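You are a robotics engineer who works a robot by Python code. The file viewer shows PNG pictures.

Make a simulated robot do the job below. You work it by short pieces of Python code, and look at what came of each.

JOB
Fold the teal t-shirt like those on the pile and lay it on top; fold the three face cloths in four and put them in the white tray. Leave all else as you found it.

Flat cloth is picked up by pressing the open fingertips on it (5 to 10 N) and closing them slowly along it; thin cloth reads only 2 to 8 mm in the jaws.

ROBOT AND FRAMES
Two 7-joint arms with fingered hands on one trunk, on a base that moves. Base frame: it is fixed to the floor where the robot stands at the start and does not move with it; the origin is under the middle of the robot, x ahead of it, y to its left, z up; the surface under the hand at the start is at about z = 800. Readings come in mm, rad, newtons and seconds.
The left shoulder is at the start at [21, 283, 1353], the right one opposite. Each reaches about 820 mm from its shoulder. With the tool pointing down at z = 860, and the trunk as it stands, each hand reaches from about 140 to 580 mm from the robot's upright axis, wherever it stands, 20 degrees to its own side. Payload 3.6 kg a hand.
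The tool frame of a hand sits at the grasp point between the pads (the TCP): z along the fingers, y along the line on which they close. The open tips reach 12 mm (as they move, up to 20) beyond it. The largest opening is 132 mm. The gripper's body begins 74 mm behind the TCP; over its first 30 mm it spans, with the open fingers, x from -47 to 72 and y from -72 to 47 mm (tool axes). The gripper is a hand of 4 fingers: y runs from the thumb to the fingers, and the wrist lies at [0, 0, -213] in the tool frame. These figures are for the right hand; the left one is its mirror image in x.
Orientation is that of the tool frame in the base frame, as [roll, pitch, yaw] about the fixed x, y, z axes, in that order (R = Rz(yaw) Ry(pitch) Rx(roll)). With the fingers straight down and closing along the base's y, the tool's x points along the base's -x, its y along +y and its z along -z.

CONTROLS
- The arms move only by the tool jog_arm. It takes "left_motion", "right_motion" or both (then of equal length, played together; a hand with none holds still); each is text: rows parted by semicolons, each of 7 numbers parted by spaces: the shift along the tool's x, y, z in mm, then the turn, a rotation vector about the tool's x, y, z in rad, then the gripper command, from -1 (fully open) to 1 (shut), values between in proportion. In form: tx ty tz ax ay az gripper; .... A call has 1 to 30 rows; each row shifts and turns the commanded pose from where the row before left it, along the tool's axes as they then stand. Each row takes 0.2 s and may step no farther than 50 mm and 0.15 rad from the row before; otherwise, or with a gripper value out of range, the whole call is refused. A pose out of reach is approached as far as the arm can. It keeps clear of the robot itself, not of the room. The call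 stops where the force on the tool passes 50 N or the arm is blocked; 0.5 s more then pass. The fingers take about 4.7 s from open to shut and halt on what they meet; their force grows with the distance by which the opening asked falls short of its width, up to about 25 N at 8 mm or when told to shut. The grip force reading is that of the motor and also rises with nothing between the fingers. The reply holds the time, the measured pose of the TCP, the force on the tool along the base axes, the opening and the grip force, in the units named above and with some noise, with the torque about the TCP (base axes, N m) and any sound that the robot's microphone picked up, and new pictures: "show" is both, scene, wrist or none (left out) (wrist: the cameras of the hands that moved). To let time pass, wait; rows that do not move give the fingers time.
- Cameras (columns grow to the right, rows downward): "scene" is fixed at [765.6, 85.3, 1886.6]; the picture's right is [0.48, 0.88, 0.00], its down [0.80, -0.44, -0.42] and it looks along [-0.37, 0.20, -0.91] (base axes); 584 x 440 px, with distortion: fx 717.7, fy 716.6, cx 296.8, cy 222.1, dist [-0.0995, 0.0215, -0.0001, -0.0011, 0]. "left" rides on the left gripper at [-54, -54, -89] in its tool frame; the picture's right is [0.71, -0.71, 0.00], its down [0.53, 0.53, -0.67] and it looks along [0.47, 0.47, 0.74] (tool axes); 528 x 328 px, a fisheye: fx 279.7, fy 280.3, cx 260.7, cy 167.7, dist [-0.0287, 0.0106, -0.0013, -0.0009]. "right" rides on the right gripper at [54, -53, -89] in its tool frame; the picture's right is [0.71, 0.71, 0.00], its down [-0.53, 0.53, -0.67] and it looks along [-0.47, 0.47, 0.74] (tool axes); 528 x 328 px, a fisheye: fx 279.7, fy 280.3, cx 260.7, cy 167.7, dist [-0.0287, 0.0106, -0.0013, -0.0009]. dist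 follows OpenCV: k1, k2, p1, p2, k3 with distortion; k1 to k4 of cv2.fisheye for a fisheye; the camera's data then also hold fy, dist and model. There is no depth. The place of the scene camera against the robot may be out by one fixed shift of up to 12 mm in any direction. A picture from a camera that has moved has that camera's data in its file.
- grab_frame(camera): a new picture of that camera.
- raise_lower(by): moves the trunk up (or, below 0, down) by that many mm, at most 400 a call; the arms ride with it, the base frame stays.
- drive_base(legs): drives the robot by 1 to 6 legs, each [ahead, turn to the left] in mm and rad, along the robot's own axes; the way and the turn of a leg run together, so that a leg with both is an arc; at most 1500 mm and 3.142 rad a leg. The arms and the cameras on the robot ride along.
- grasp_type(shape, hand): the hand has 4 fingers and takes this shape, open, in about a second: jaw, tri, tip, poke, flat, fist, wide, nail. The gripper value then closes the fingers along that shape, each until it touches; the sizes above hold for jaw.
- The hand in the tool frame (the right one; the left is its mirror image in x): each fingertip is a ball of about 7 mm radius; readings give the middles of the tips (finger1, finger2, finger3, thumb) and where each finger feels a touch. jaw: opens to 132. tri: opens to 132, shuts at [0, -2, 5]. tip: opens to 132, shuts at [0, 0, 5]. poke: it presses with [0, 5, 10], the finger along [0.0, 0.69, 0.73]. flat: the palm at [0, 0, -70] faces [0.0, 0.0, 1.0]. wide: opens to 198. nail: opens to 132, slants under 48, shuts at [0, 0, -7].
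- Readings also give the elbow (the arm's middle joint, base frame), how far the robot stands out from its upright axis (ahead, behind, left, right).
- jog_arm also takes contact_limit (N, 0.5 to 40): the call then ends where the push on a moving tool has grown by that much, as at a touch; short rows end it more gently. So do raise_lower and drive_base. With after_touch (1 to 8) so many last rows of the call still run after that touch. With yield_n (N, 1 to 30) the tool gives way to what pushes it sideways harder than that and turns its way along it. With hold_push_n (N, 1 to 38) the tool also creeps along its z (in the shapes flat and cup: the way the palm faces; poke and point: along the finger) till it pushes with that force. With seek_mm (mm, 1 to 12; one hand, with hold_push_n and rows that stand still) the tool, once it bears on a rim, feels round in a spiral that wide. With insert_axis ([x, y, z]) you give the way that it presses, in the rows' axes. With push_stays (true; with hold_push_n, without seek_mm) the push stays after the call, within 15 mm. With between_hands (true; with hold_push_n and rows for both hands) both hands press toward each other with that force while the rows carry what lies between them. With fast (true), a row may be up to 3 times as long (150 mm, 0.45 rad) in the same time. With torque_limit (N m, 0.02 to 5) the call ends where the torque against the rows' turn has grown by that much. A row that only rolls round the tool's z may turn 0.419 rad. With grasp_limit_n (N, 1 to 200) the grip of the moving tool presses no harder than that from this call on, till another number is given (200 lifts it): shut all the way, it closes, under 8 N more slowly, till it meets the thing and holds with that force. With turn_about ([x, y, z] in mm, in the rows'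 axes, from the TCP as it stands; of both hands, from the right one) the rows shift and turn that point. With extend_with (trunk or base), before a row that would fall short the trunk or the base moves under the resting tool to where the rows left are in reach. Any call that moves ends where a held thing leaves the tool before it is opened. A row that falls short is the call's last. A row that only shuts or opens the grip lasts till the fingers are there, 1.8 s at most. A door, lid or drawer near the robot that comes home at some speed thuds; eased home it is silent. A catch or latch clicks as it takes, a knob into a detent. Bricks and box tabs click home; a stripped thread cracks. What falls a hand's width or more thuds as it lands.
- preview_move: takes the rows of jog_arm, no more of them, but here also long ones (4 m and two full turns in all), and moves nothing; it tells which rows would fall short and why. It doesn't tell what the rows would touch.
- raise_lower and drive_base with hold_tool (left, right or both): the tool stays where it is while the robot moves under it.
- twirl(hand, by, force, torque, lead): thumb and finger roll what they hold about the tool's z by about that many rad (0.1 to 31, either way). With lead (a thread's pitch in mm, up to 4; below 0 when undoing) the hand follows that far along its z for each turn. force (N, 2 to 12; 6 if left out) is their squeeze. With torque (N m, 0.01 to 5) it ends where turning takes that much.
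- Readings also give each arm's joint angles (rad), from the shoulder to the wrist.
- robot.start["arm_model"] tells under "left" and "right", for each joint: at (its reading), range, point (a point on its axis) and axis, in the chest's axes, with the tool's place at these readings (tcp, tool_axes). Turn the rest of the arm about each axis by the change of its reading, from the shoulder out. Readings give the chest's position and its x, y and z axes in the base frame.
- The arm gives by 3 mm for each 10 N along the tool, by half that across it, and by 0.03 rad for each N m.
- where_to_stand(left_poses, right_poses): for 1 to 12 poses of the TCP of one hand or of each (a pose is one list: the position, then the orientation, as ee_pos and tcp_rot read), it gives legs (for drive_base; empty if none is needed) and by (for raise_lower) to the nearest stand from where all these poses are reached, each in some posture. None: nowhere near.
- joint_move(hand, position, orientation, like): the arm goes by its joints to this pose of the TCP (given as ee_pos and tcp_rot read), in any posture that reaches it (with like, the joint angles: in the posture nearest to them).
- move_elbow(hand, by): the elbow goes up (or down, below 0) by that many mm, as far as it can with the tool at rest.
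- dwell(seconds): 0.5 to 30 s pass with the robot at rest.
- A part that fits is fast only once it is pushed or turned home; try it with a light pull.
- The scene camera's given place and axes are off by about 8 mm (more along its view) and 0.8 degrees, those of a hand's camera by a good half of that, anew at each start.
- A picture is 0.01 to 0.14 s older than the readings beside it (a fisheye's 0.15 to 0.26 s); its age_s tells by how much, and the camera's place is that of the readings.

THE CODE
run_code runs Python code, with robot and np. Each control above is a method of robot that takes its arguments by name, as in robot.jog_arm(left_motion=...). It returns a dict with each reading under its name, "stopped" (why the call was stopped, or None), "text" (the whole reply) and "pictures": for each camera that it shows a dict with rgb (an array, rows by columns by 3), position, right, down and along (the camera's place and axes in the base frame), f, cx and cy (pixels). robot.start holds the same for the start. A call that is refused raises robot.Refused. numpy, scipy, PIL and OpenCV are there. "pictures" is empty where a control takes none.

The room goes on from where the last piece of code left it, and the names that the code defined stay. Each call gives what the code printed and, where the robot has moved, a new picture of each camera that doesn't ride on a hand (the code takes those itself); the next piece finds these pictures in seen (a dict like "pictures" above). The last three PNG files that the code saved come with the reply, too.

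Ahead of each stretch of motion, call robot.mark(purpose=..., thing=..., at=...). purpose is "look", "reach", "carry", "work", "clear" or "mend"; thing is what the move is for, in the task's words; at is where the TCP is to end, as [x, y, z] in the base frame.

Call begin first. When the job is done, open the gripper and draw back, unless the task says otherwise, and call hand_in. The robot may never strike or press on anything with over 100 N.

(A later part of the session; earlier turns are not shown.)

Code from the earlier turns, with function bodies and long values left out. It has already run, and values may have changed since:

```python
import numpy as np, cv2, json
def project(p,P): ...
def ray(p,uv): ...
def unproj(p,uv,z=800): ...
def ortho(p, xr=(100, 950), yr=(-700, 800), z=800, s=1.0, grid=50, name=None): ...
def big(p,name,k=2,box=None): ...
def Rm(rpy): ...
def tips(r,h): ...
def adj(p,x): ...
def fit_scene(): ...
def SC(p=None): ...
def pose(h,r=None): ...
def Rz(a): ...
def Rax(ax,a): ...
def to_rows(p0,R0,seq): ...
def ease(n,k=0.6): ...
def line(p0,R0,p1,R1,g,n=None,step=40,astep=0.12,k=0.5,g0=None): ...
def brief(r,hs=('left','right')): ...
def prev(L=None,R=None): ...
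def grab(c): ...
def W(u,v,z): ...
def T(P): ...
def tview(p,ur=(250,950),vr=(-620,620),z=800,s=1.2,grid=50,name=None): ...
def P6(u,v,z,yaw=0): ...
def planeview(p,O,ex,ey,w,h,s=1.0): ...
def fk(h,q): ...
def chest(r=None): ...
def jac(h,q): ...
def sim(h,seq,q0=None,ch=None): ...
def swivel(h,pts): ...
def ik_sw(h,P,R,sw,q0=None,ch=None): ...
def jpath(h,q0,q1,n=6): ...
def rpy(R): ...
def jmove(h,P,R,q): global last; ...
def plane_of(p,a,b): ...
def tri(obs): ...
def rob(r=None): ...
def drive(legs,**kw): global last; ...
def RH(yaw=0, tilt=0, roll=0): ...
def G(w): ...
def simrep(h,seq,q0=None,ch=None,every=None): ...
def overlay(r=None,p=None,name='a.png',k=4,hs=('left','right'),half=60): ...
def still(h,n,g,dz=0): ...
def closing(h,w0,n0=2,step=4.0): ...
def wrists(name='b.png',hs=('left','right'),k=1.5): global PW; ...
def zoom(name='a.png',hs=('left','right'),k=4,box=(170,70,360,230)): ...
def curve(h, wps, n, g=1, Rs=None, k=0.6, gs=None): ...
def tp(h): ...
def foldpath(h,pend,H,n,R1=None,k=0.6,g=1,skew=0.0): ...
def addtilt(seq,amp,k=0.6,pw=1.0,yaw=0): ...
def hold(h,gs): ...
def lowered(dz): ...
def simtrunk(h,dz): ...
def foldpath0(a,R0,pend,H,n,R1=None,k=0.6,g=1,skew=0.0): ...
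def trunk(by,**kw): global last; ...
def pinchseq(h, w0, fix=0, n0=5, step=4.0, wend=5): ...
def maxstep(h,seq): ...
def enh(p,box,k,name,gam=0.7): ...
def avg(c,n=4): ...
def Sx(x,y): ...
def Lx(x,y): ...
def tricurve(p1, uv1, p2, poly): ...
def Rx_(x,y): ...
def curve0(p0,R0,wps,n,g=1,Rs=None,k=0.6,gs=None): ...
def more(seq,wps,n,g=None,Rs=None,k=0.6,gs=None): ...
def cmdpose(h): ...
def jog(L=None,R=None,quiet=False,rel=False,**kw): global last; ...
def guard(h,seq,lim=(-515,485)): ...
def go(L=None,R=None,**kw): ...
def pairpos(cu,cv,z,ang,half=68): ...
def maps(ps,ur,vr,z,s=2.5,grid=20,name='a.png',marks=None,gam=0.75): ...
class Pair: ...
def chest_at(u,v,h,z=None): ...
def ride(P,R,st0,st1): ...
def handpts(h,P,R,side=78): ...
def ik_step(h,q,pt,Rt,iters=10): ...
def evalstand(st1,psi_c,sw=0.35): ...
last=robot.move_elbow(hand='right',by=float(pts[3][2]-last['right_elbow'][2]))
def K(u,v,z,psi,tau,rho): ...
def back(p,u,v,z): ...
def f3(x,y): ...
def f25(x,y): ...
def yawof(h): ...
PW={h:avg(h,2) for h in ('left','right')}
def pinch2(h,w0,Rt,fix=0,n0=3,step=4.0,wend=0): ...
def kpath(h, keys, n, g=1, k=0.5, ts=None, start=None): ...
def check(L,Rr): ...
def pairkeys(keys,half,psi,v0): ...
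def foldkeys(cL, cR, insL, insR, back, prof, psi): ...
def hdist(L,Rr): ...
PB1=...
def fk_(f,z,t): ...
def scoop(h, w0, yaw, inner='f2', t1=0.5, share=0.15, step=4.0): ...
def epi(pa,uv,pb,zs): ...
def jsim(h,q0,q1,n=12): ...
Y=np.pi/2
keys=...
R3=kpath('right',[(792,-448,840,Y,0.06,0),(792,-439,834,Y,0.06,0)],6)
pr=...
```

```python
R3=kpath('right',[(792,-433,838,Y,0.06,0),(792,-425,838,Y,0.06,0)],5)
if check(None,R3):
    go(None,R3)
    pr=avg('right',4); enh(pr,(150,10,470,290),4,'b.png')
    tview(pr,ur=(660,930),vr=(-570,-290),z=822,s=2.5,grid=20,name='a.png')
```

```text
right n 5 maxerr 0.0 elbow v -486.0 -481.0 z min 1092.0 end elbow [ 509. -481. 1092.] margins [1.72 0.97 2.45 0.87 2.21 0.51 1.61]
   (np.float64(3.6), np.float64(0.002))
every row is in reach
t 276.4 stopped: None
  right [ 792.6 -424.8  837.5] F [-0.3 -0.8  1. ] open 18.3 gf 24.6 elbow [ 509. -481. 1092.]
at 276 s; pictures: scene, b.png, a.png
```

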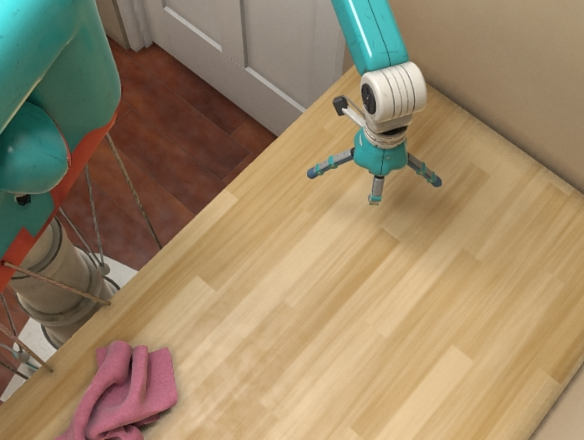

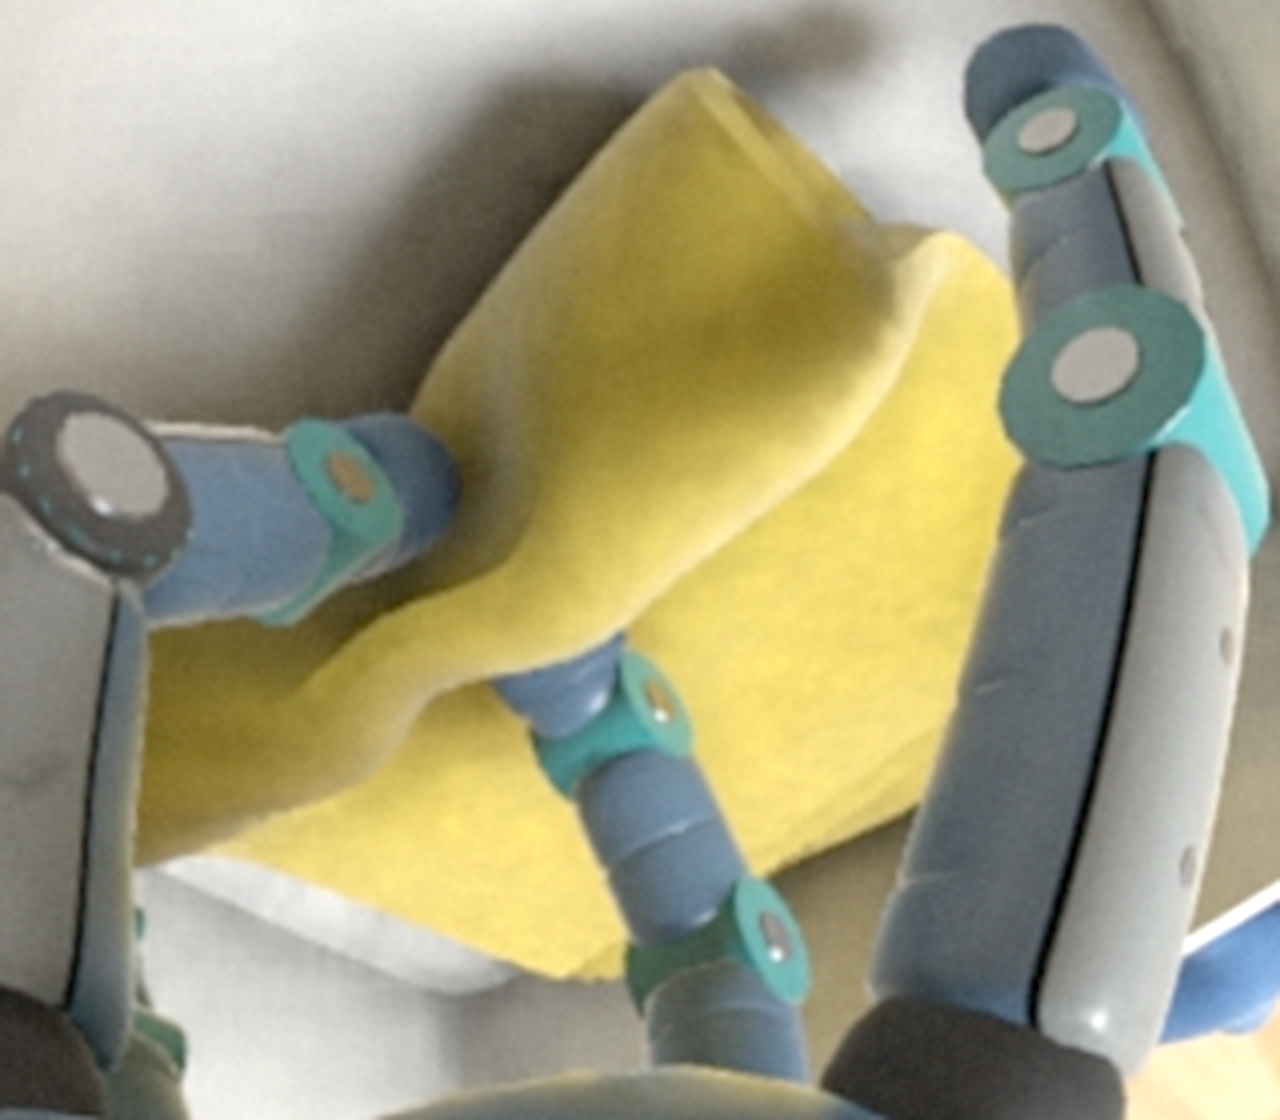

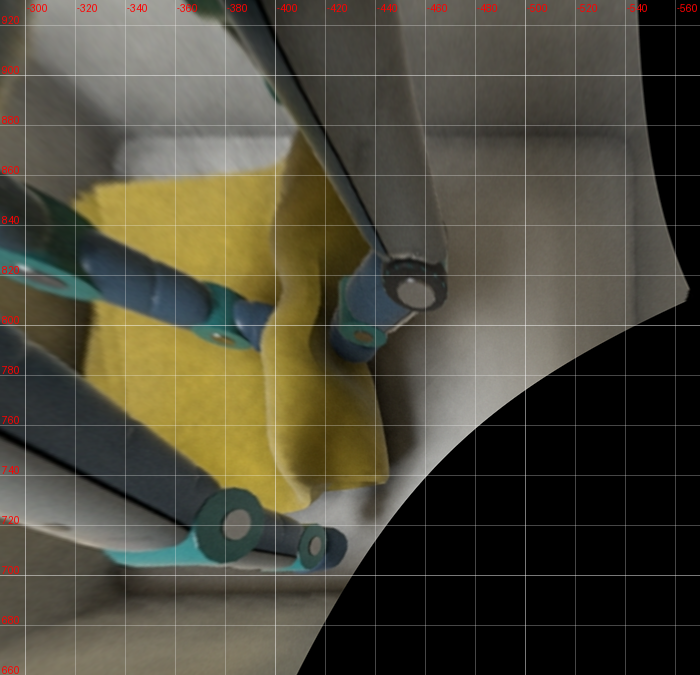

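```python
p0,R0=cmdpose('right'); a=T(p0)
s=[(W(*(a+[0,dv,dz])),R0,G(w)) for dv,dz,w in ((0,0,18),(-1,1,24),(-3,2,31),(-5,4,38),(-7,7,44))]
s=s+kpath('right',[(792,-436,862,Y,0.06,0),(785,-430,915,Y,0.1,0)],8,g=G(44),start=s[-1][:2])
if check(None,s):
    robot.mark(purpose='clear',thing='yellow face cloth',at=[float(x) for x in s[-1][0]])
    go(None,s)
    pr=avg('right',4); big(pr,'b.png',3)
    tview(pr,ur=(660,930),vr=(-570,-290),z=822,s=2.5,grid=20,name='a.png')
```

```text
right n 13 maxerr 0.0 elbow v -509.0 -481.0 z min 1092.0 end elbow [ 503. -509. 1099.] margins [1.69 0.97 2.45 0.88 2.13 0.28 1.63]
   (np.float64(11.3), np.float64(0.008))
every row is in reach
t 279.5 stopped: None
  right [ 784.7 -430.3  914.6] F [ 0.3 -0.4  0.1] open 42.2 gf 0.0 elbow [ 503. -511. 1100.]
at 279 s; pictures: scene, b.png, a.png
```

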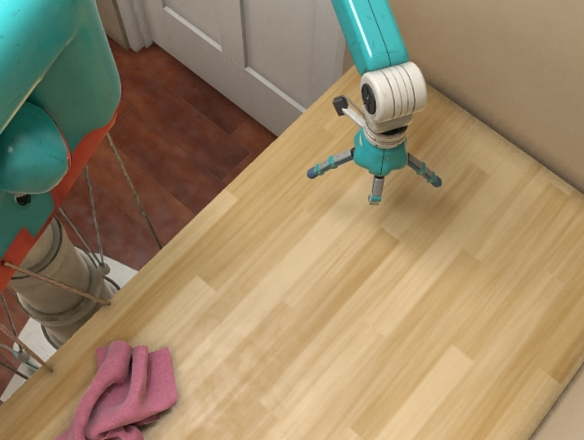

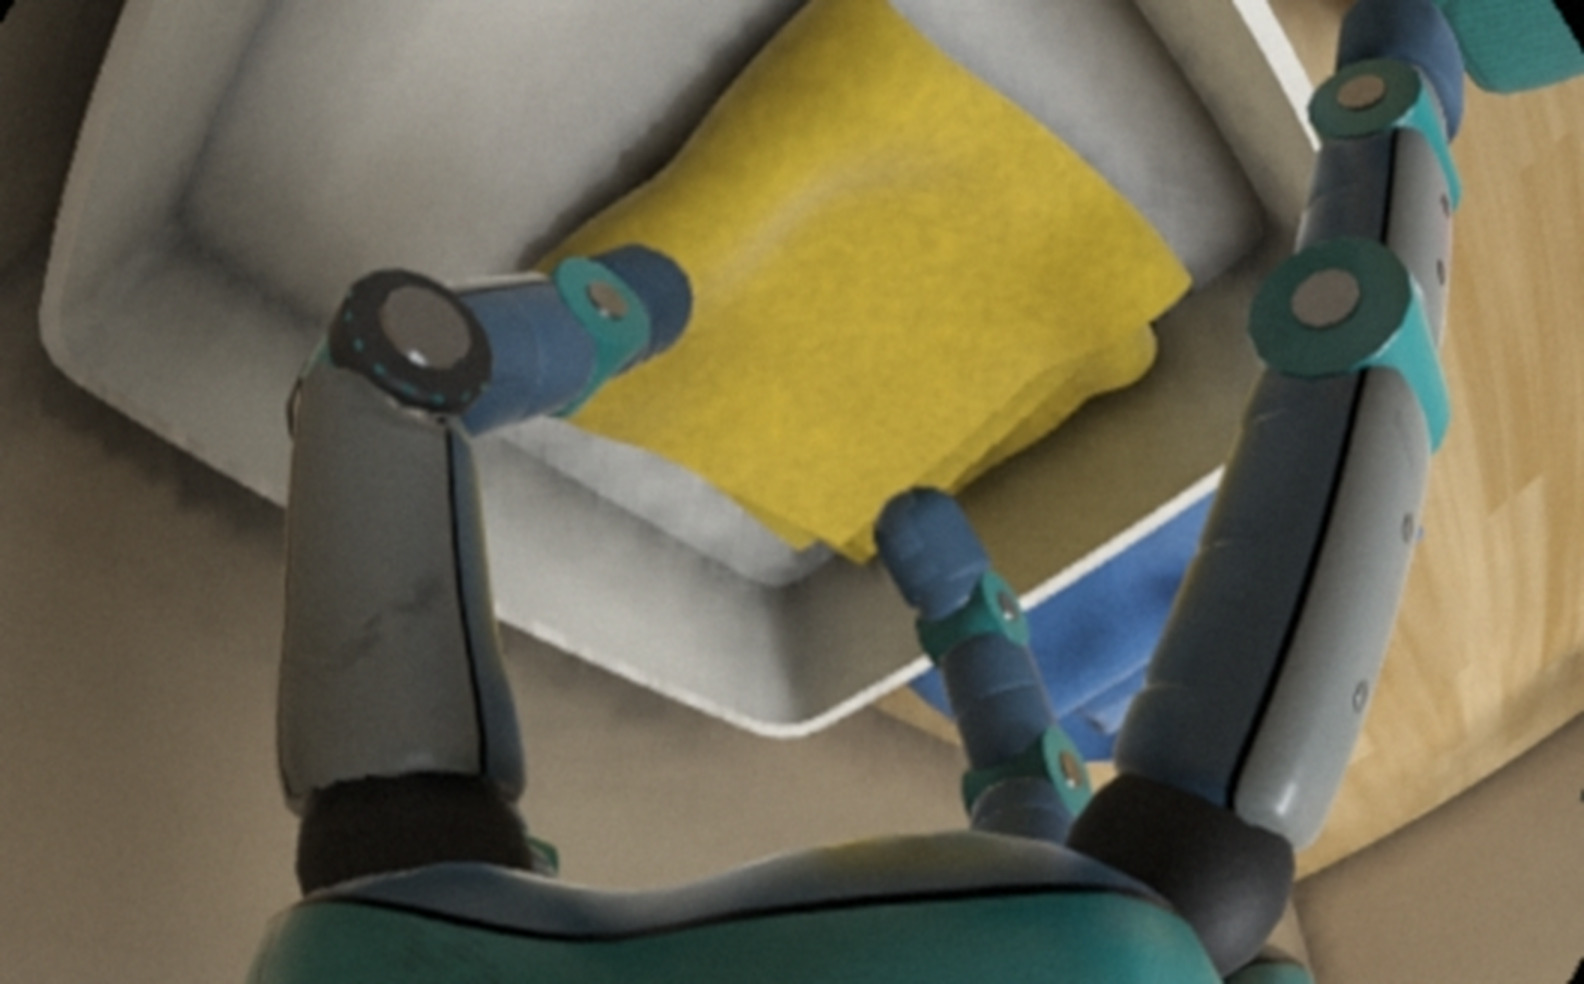

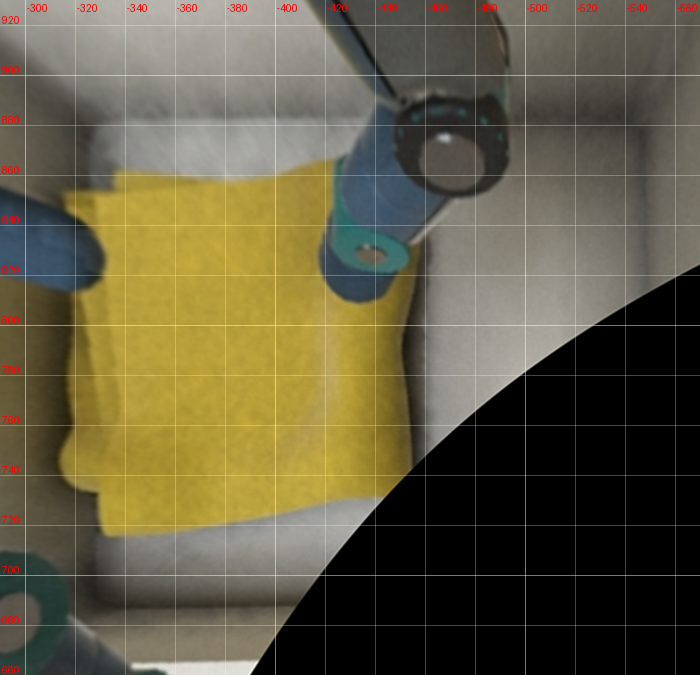

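```python
PY1=pr
p=avg('scene',8); PK=p
maps([p],(310,540),(-330,-60),804,s=4,grid=20,name='a.png')
print(T(unproj(p,[(40+892/7,320+195/7),(40+760/7,320+233/7),(40+935/7,320+380/7),(40+395/7,320+203/7),(40+470/7,320+187/7),(40+408/7,320+330/7),(40+838/7,320+688/7)],804)).round(1))
print(last['left_joint angles'],tp('left'),yawof('left'))
```

```text
[[ 427.1  -95.5  804. ]
 [ 411.7 -121.1  804. ]
 [ 463.6 -118.1  804. ]
 [ 347.  -171.1  804. ]
 [ 356.6 -157.3  804. ]
 [ 370.3 -188.3  804. ]
 [ 495.7 -178.6  804. ]]
[0.831, 1.051, -1.138, 1.682, 1.297, -1.206, -0.424] [505.08696254 295.17598187 904.9       ] -0.9033885534350552
at 279 s; pictures: a.png
```

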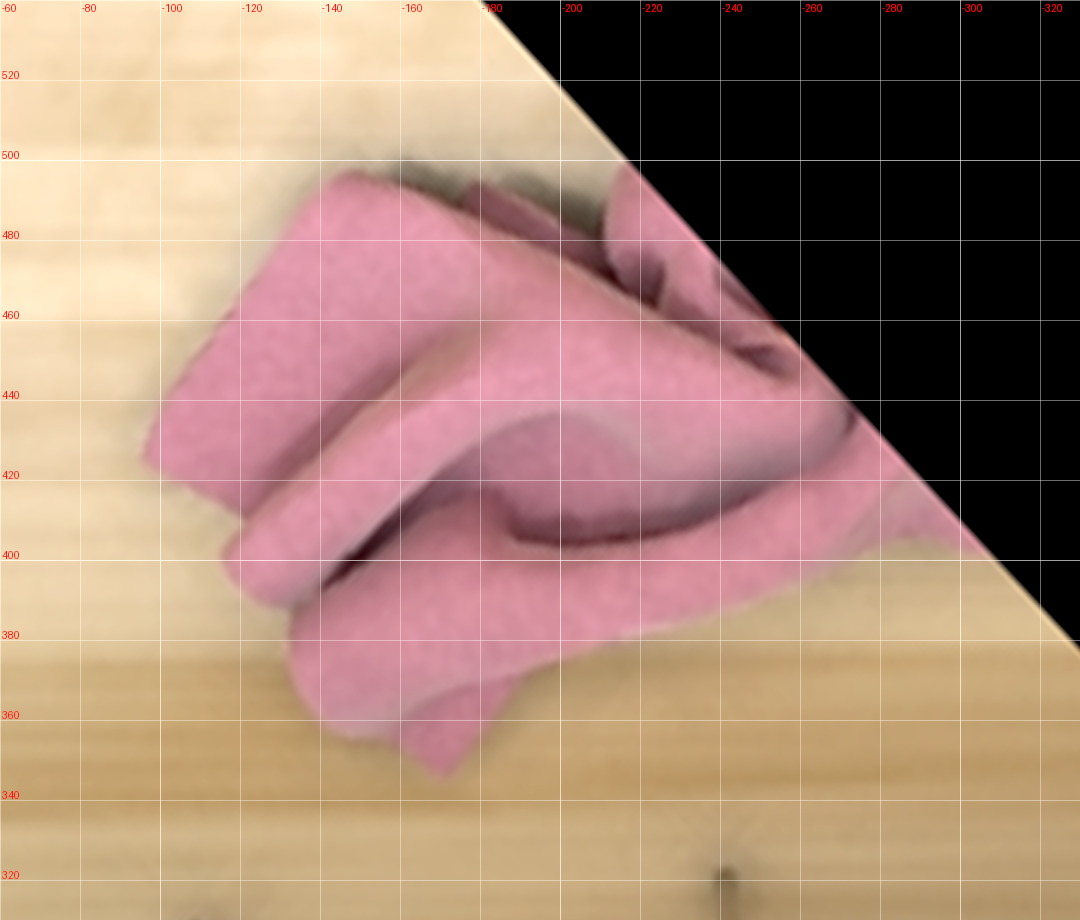

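```python
yc=-0.554
L=kpath('left',[(470,120,905,-0.75,0.1),(432,-70,885,-0.6,0.1),(424,-113,858,yc,0.1)],24,g=G(34),ts=[0.4,0.8,1])
Rr=kpath('right',[(740,-370,930,1.1,0.08),(640,-290,925,0.2,0.05)],24,g=G(34),ts=[0.38,1])
L3=kpath('left',[(424,-113,818,yc,0.1)],4,start=L[-1][:2])
print(check(L+L3,Rr+[Rr[-1]]*4)); print(hdist(L,Rr))
```

```text
left n 28 maxerr 0.0 elbow v 175.0 417.0 z min 1063.0 end elbow [ 327.  175. 1063.] margins [1.9  0.48 1.11 0.51 1.58 0.41 2.15]
   (np.float64(29.4), np.float64(0.02))
right n 28 maxerr 0.0 elbow v -509.0 -462.0 z min 1037.0 end elbow [ 440. -487. 1038.] margins [1.48 0.8  2.26 0.61 2.14 0.04 1.76]
   (np.float64(10.8), np.float64(0.078))
  dist [765. 713. 642. 560. 468. 385. 332. 300. 289. 299.]
every row is in reach
True
[661. 647. 631. 613. 589. 560. 529. 496. 462. 428. 392. 355. 318. 284.
 253. 228. 208. 193. 181. 173. 167. 162. 159. 157.]
at 279 s; pictures: scene
```

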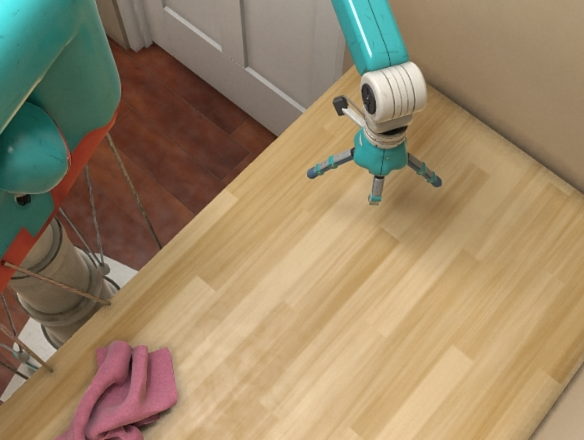

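```python
Rr=kpath('right',[(740,-365,925,1.1,0.1),(640,-280,905,0.2,0.15)],24,g=G(34),ts=[0.38,1])
if check(L,Rr):
    robot.mark(purpose='reach',thing='pink face cloth',at=[float(x) for x in W(424,-113,818)])
    go(L,Rr)
    wrists('b.png'); p=avg('scene',3)
    maps([PK,PW['left']],(340,520),(-220,-40),805,s=4,grid=20,name='a.png',marks=T(tips(last,'left')))
```

```text
left n 24 maxerr 0.0 elbow v 179.0 417.0 z min 1073.0 end elbow [ 338.  179. 1073.] margins [1.95 0.5  1.15 0.51 1.58 0.41 2.15]
   (np.float64(29.4), np.float64(0.02))
right n 24 maxerr 0.0 elbow v -509.0 -402.0 z min 994.0 end elbow [ 373. -402.  994.] margins [1.35 0.51 2.51 0.58 2.14 0.05 1.76]
   (np.float64(11.2), np.float64(0.078))
  dist [764. 711. 639. 555. 462. 379. 324. 291.]
every row is in reach
t 284.5 stopped: None
  left [ 423.  -113.4  858.1] F [-0.4  0.   0. ] open 34.3 gf 0.2 elbow [ 338.  178. 1072.]
  right [ 640.4 -279.3  906.8] F [-0.6 -0.1  0.6] open 33.0 gf 0.2 elbow [ 371. -394.  993.]
at 285 s; pictures: scene, b.png, a.png
```

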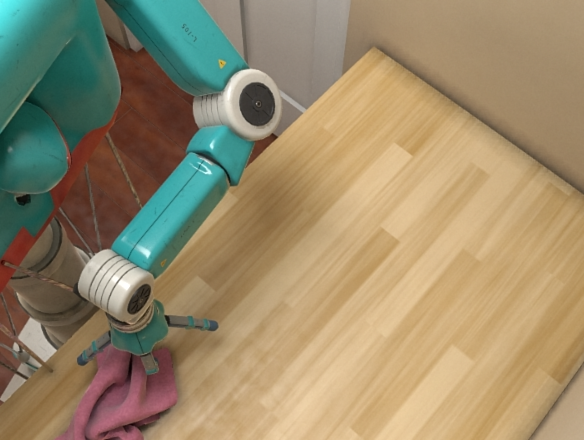

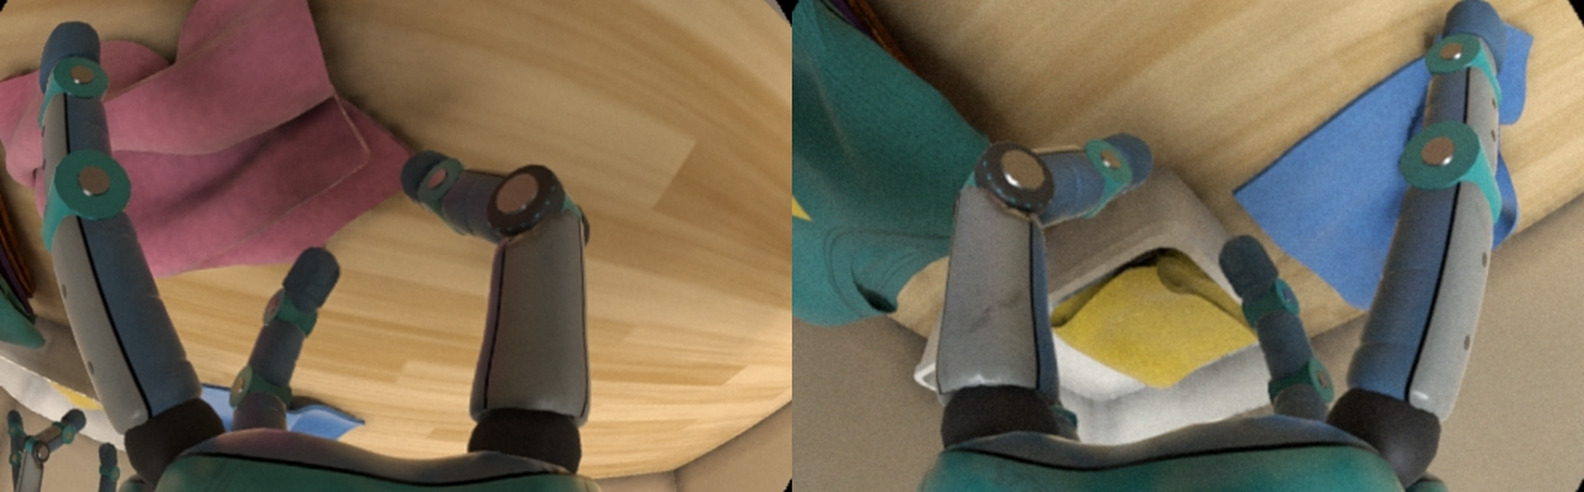

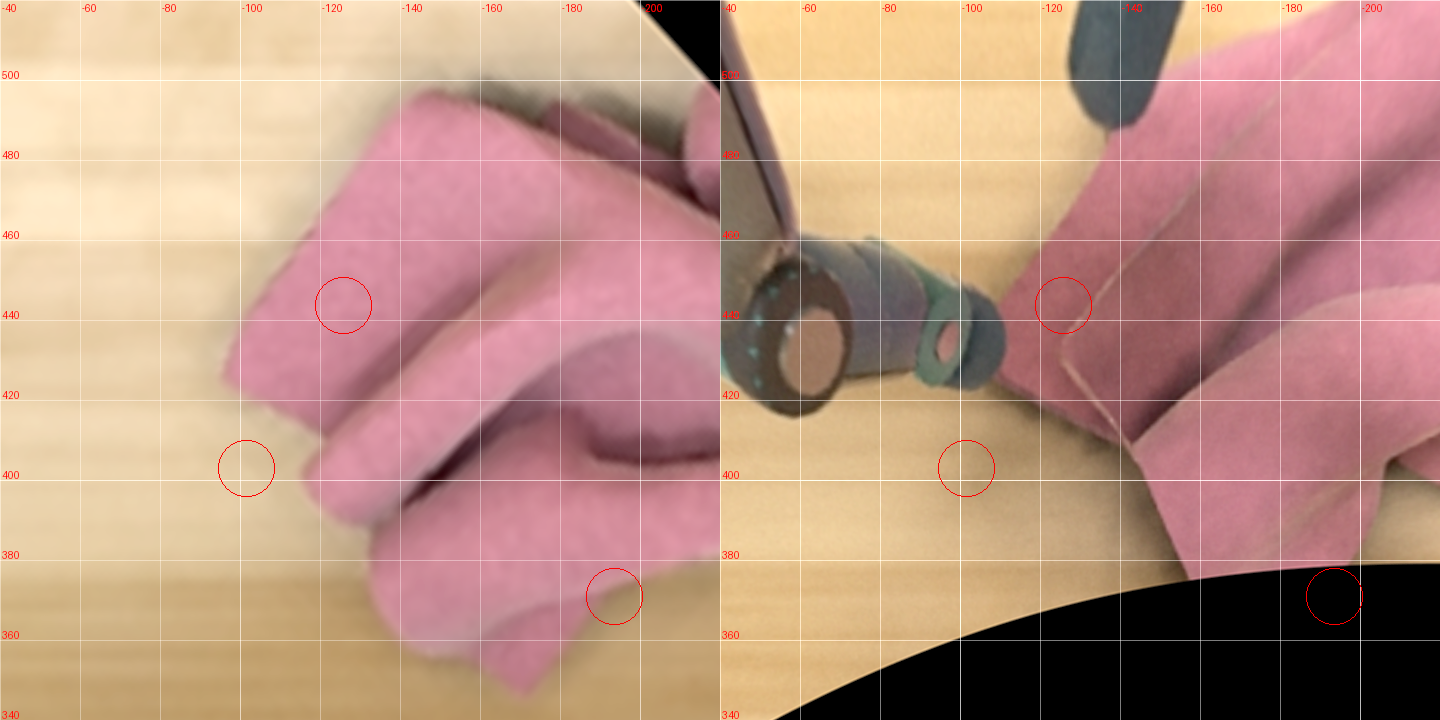

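```python
L=kpath('left',[(426.5,-112.5,838,yc,0.1),(426.5,-112.5,822,yc,0.1)],6,g=G(34))
go(L)
jog(hold('left',[G(34)]*5),rel=True,hold_push_n=7)
print(T(tips(last,'left')).round(1), last.get('left_touch'))
wrists('b.png',hs=('left',),k=2)
```

```text
t 286.3 stopped: None
  left [ 426.9 -112.7  821.4] F [-0.2 -0.  -0.1] open 34.3 gf 0.1 elbow [ 326.  175. 1063.]
t 287.8 stopped: None
  left [ 427.4 -113.1  815.7] F [-1.6  1.8  7.1] open 36.1 gf 0.1 elbow [ 326.  173. 1062.]
[[ 376.  -194.   824.7]
 [ 448.1 -125.4  813.7]
 [ 476.1  -30.1  826.5]
 [ 408.5 -101.1  809.3]] [None, None, None, [-0.1, -24.7, 12.5]]
at 288 s; pictures: scene, b.png
```

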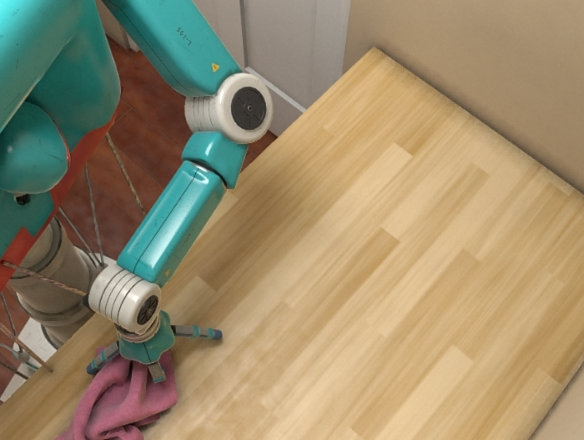

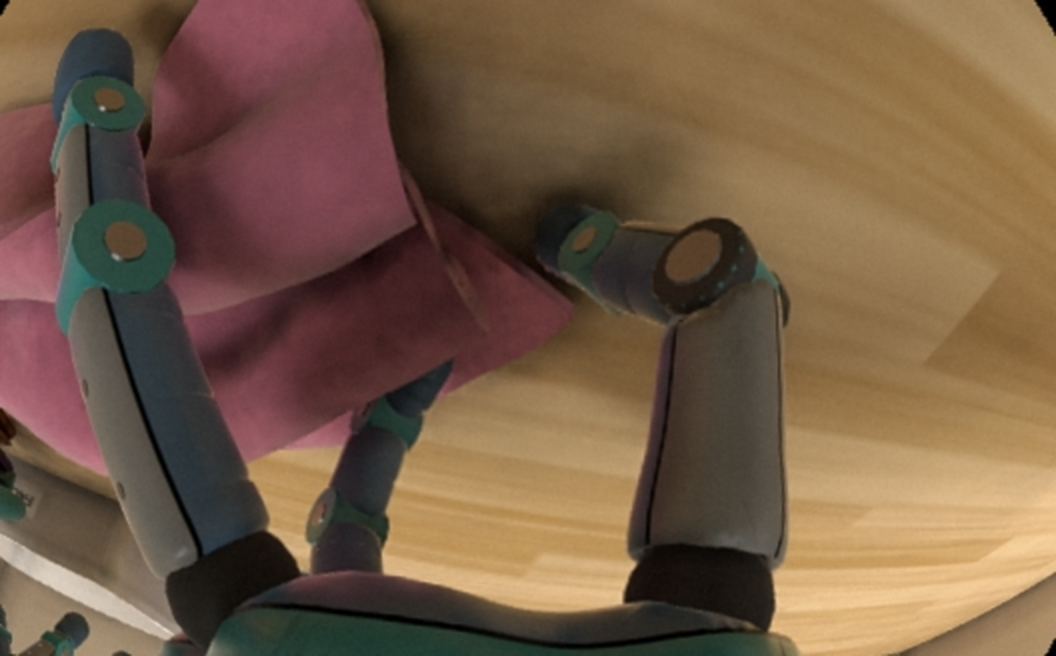

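```python
jog(pinch2('left',34,RH(yc,0.08),fix=0.3,n0=1),rel=True,hold_push_n=7)
print(T(tips(last,'left')).round(1), last.get('left_touch'))
wrists('b.png',hs=('left',),k=2.5)
```

```text
t 290.3 stopped: None
  left [ 432.  -115.8  815. ] F [0.  0.  6.9] open 0.0 gf 25.4 elbow [ 329.  168. 1063.]
[[ 381.5 -196.9  824. ]
 [ 436.3 -118.2  810. ]
 [ 481.5  -34.7  822.9]
 [ 430.  -115.   809.5]] None
at 291 s; pictures: scene, b.png
```

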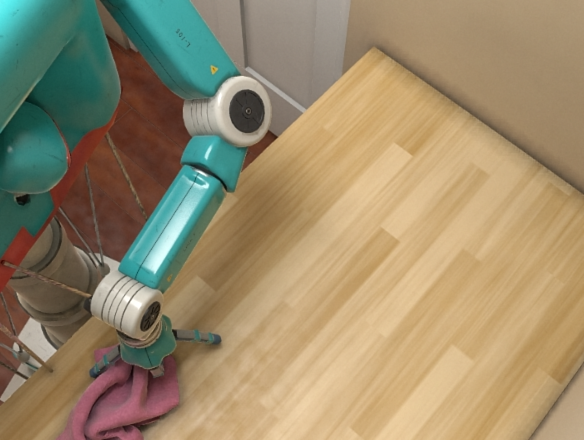

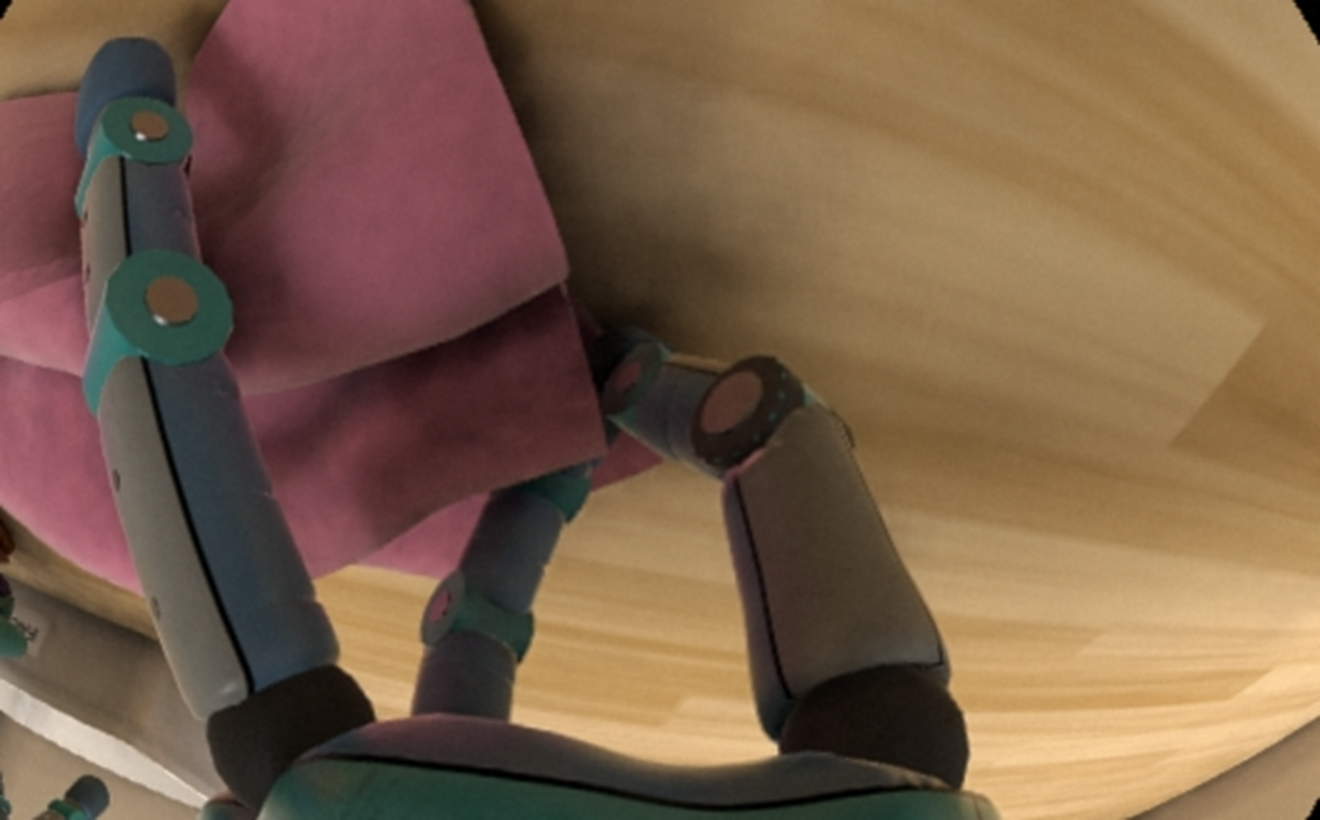

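```python
p0,R0=pose('left'); a=T(p0)
L=kpath('left',[(a[0]+66,a[1]+118,a[2],yc,0.02)],14,g=1,start=(p0,R0))
if check(L,None):
    robot.mark(purpose='mend',thing='pink face cloth',at=[float(x) for x in L[-1][0]])
    jog(L,rel=True,hold_push_n=4)
    wrists('b.png',hs=('left',),k=2.5); p=avg('scene',4)
    maps([p,PW['left']],(310,600),(-300,60),805,s=2.2,grid=20,name='a.png',marks=T(tips(last,'left')))
```

```text
left n 14 maxerr 0.0 elbow v 170.0 239.0 z min 1064.0 end elbow [ 337.  239. 1092.] margins [1.91 0.47 1.13 0.96 2.01 0.55 2.24]
   (np.float64(12.4), np.float64(0.006))
every row is in reach
t 293.7 stopped: None
  left [4.969e+02 7.000e-01 8.163e+02] F [-1.  -1.2  4.6] open 0.0 gf 24.8 elbow [ 336.  239. 1091.]
at 294 s; pictures: scene, b.png, a.png
```

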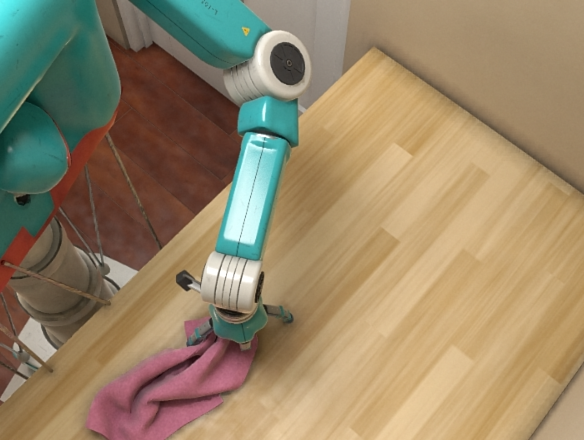

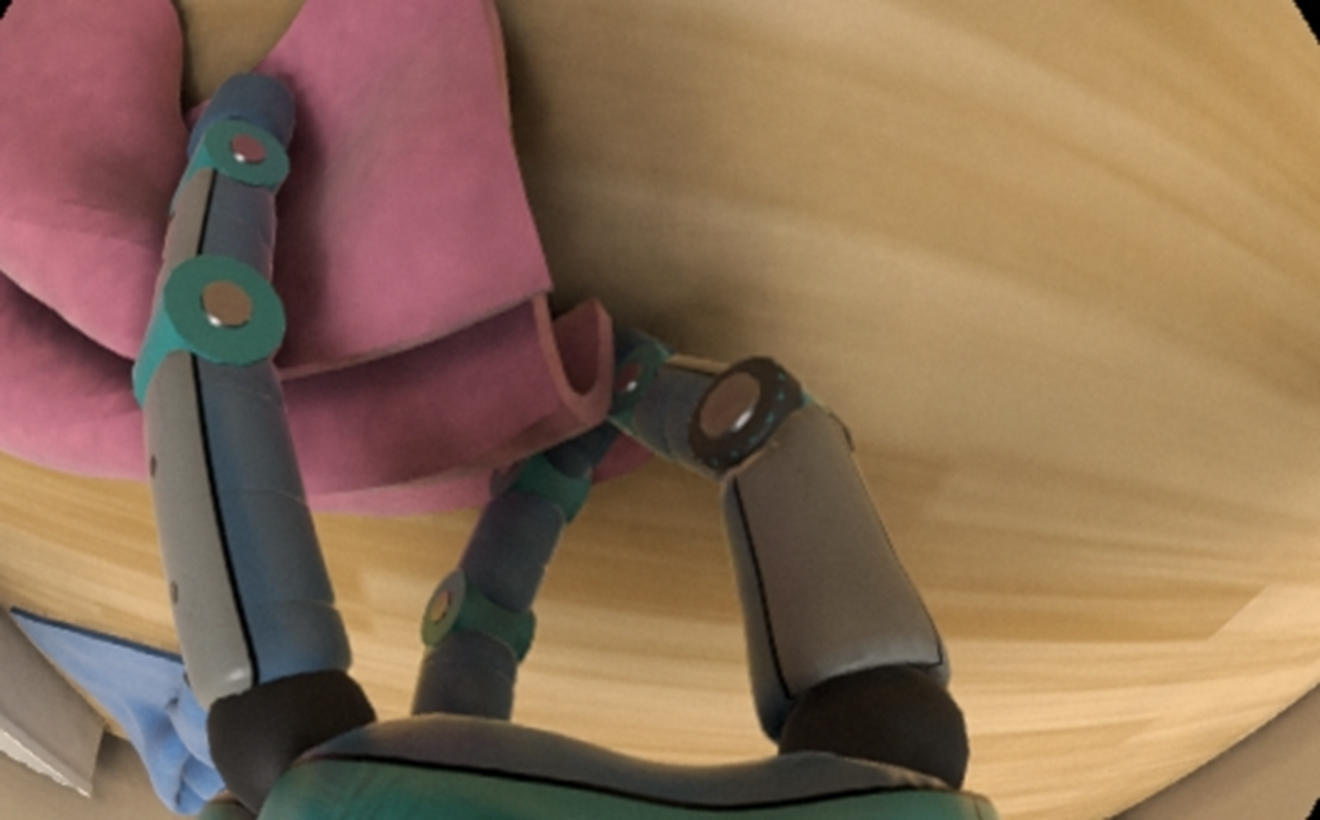

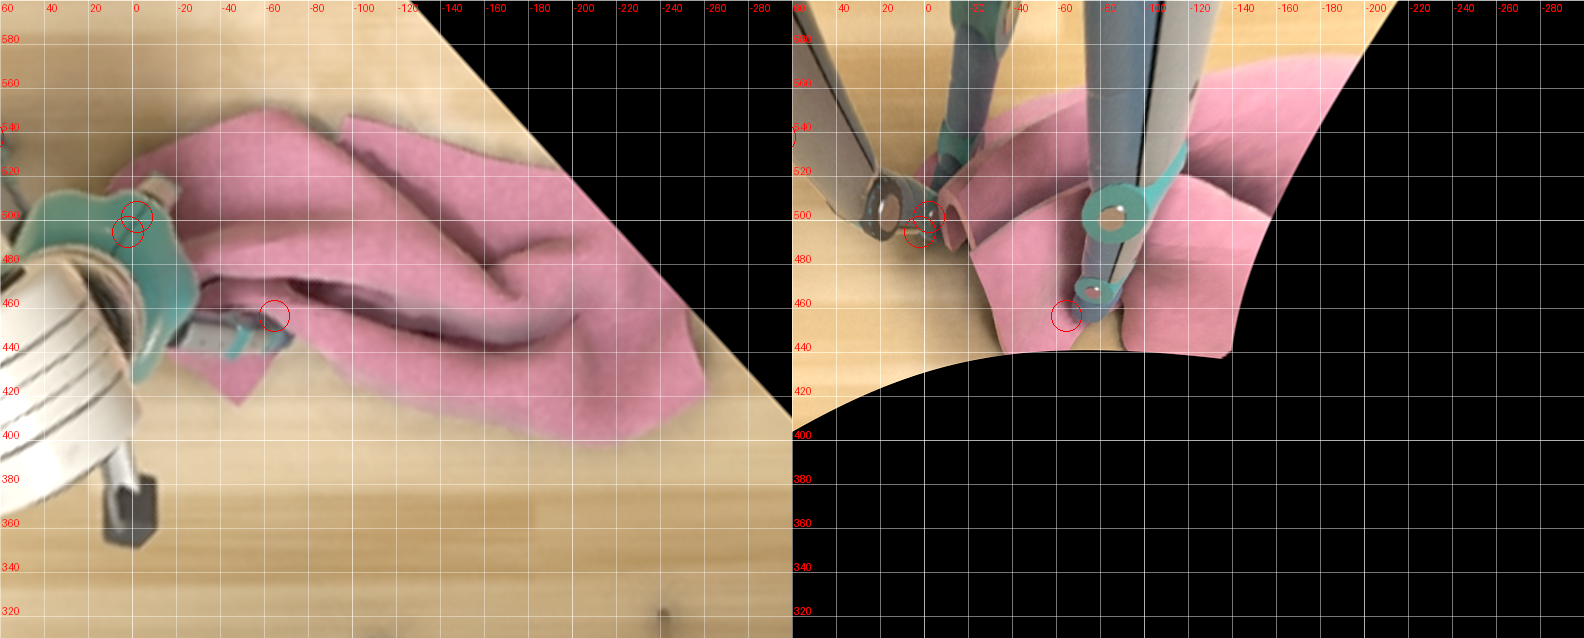

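```python
L=kpath('left',[(497,2,850,yc,0.05),(503,20,880,yc,0.08),(520,75,890,yc,0.1)],12,g=[1,1,1,1,G(8),G(16),G(24),G(30),G(34),G(34),G(34),G(34)])
if check(L,None):
    go(L)
    wrists('b.png',hs=('left',),k=2.5); p=avg('scene',8); PK=p
    maps([p],(370,590),(-290,60),805,s=4,grid=20,name='a.png',marks=T(tips(last,'left')))
```

```text
left n 12 maxerr 0.0 elbow v 241.0 312.0 z min 1092.0 end elbow [ 323.  312. 1129.] margins [1.97 0.7  1.25 0.76 1.91 0.52 2.44]
   (np.float64(14.8), np.float64(0.012))
every row is in reach
t 296.5 stopped: None
  left [520.6  76.5 890.6] F [-0.2 -0.2  0.3] open 33.0 gf 0.1 elbow [ 324.  312. 1129.]
at 297 s; pictures: scene, b.png, a.png
```

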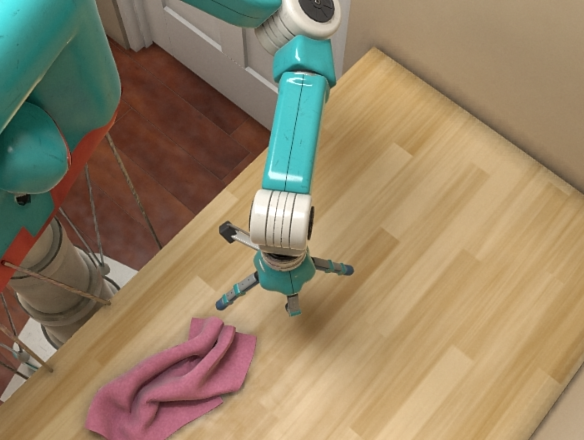

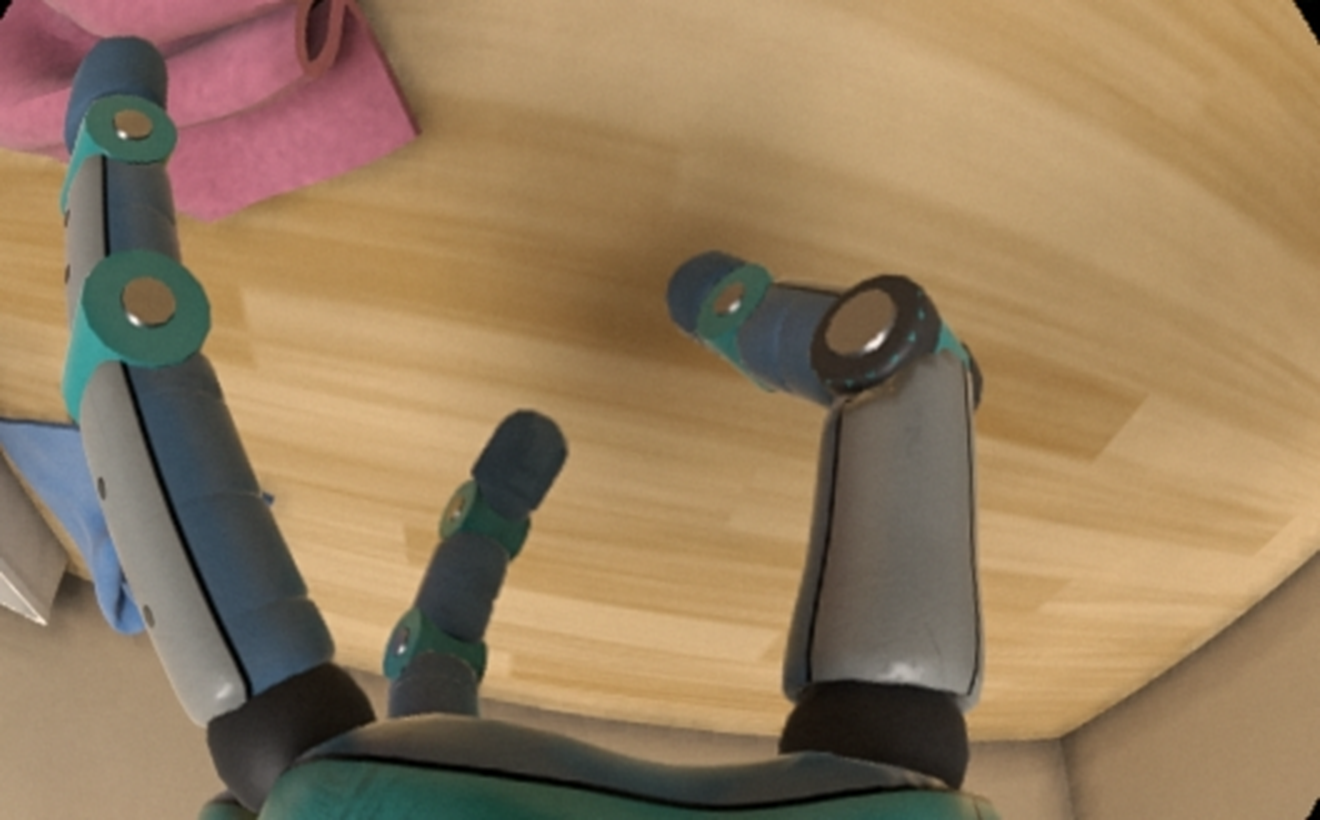

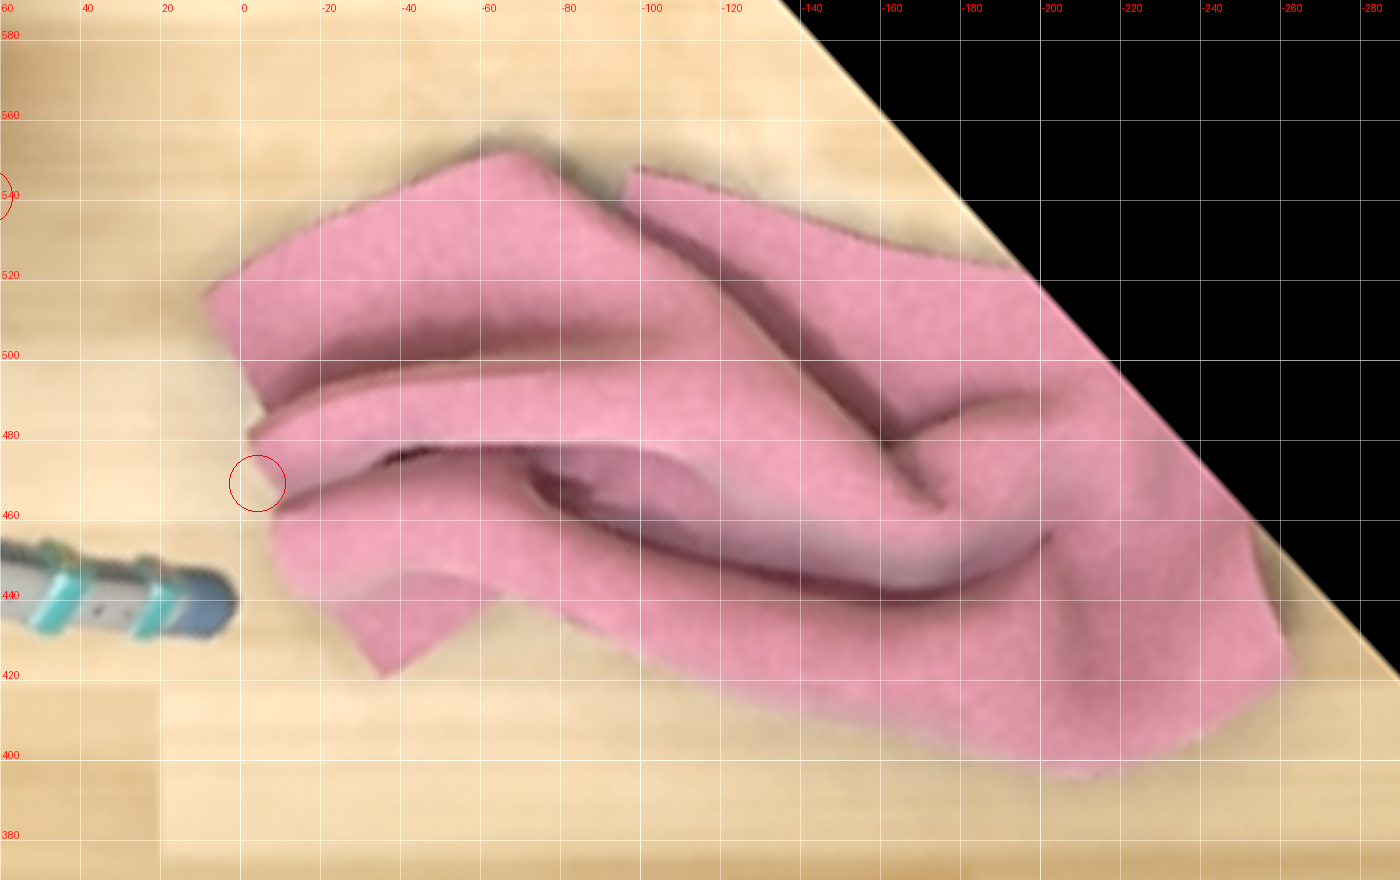

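```python
yc=0.474; dn=np.array([np.cos(yc),np.sin(yc)])
c=np.array([525.,-8.])-dn*8.5
L=kpath('left',[(526,30,880,0.0,0.03),(*(c+dn*10),852,yc,-0.02)],14,g=G(25),ts=[0.5,1])
if check(L,None):
    robot.mark(purpose='reach',thing='pink face cloth',at=[float(x) for x in W(*c,815)])
    go(L)
    wrists('b.png',hs=('left',),k=2.5)
    maps([PK,PW['left']],(440,600),(-110,60),803,s=4,grid=20,name='a.png',marks=T(tips(last,'left')))
```

```text
left n 14 maxerr 0.0 elbow v 208.0 306.0 z min 1077.0 end elbow [ 335.  208. 1077.] margins [1.92 0.58 1.39 0.78 1.92 0.4  1.63]
   (np.float64(8.3), np.float64(0.101))
every row is in reach
t 299.6 stopped: None
  left [526.4  -7.7 851.8] F [0.  0.1 0.3] open 25.3 gf 0.0 elbow [ 334.  208. 1077.]
at 300 s; pictures: scene, b.png, a.png
```

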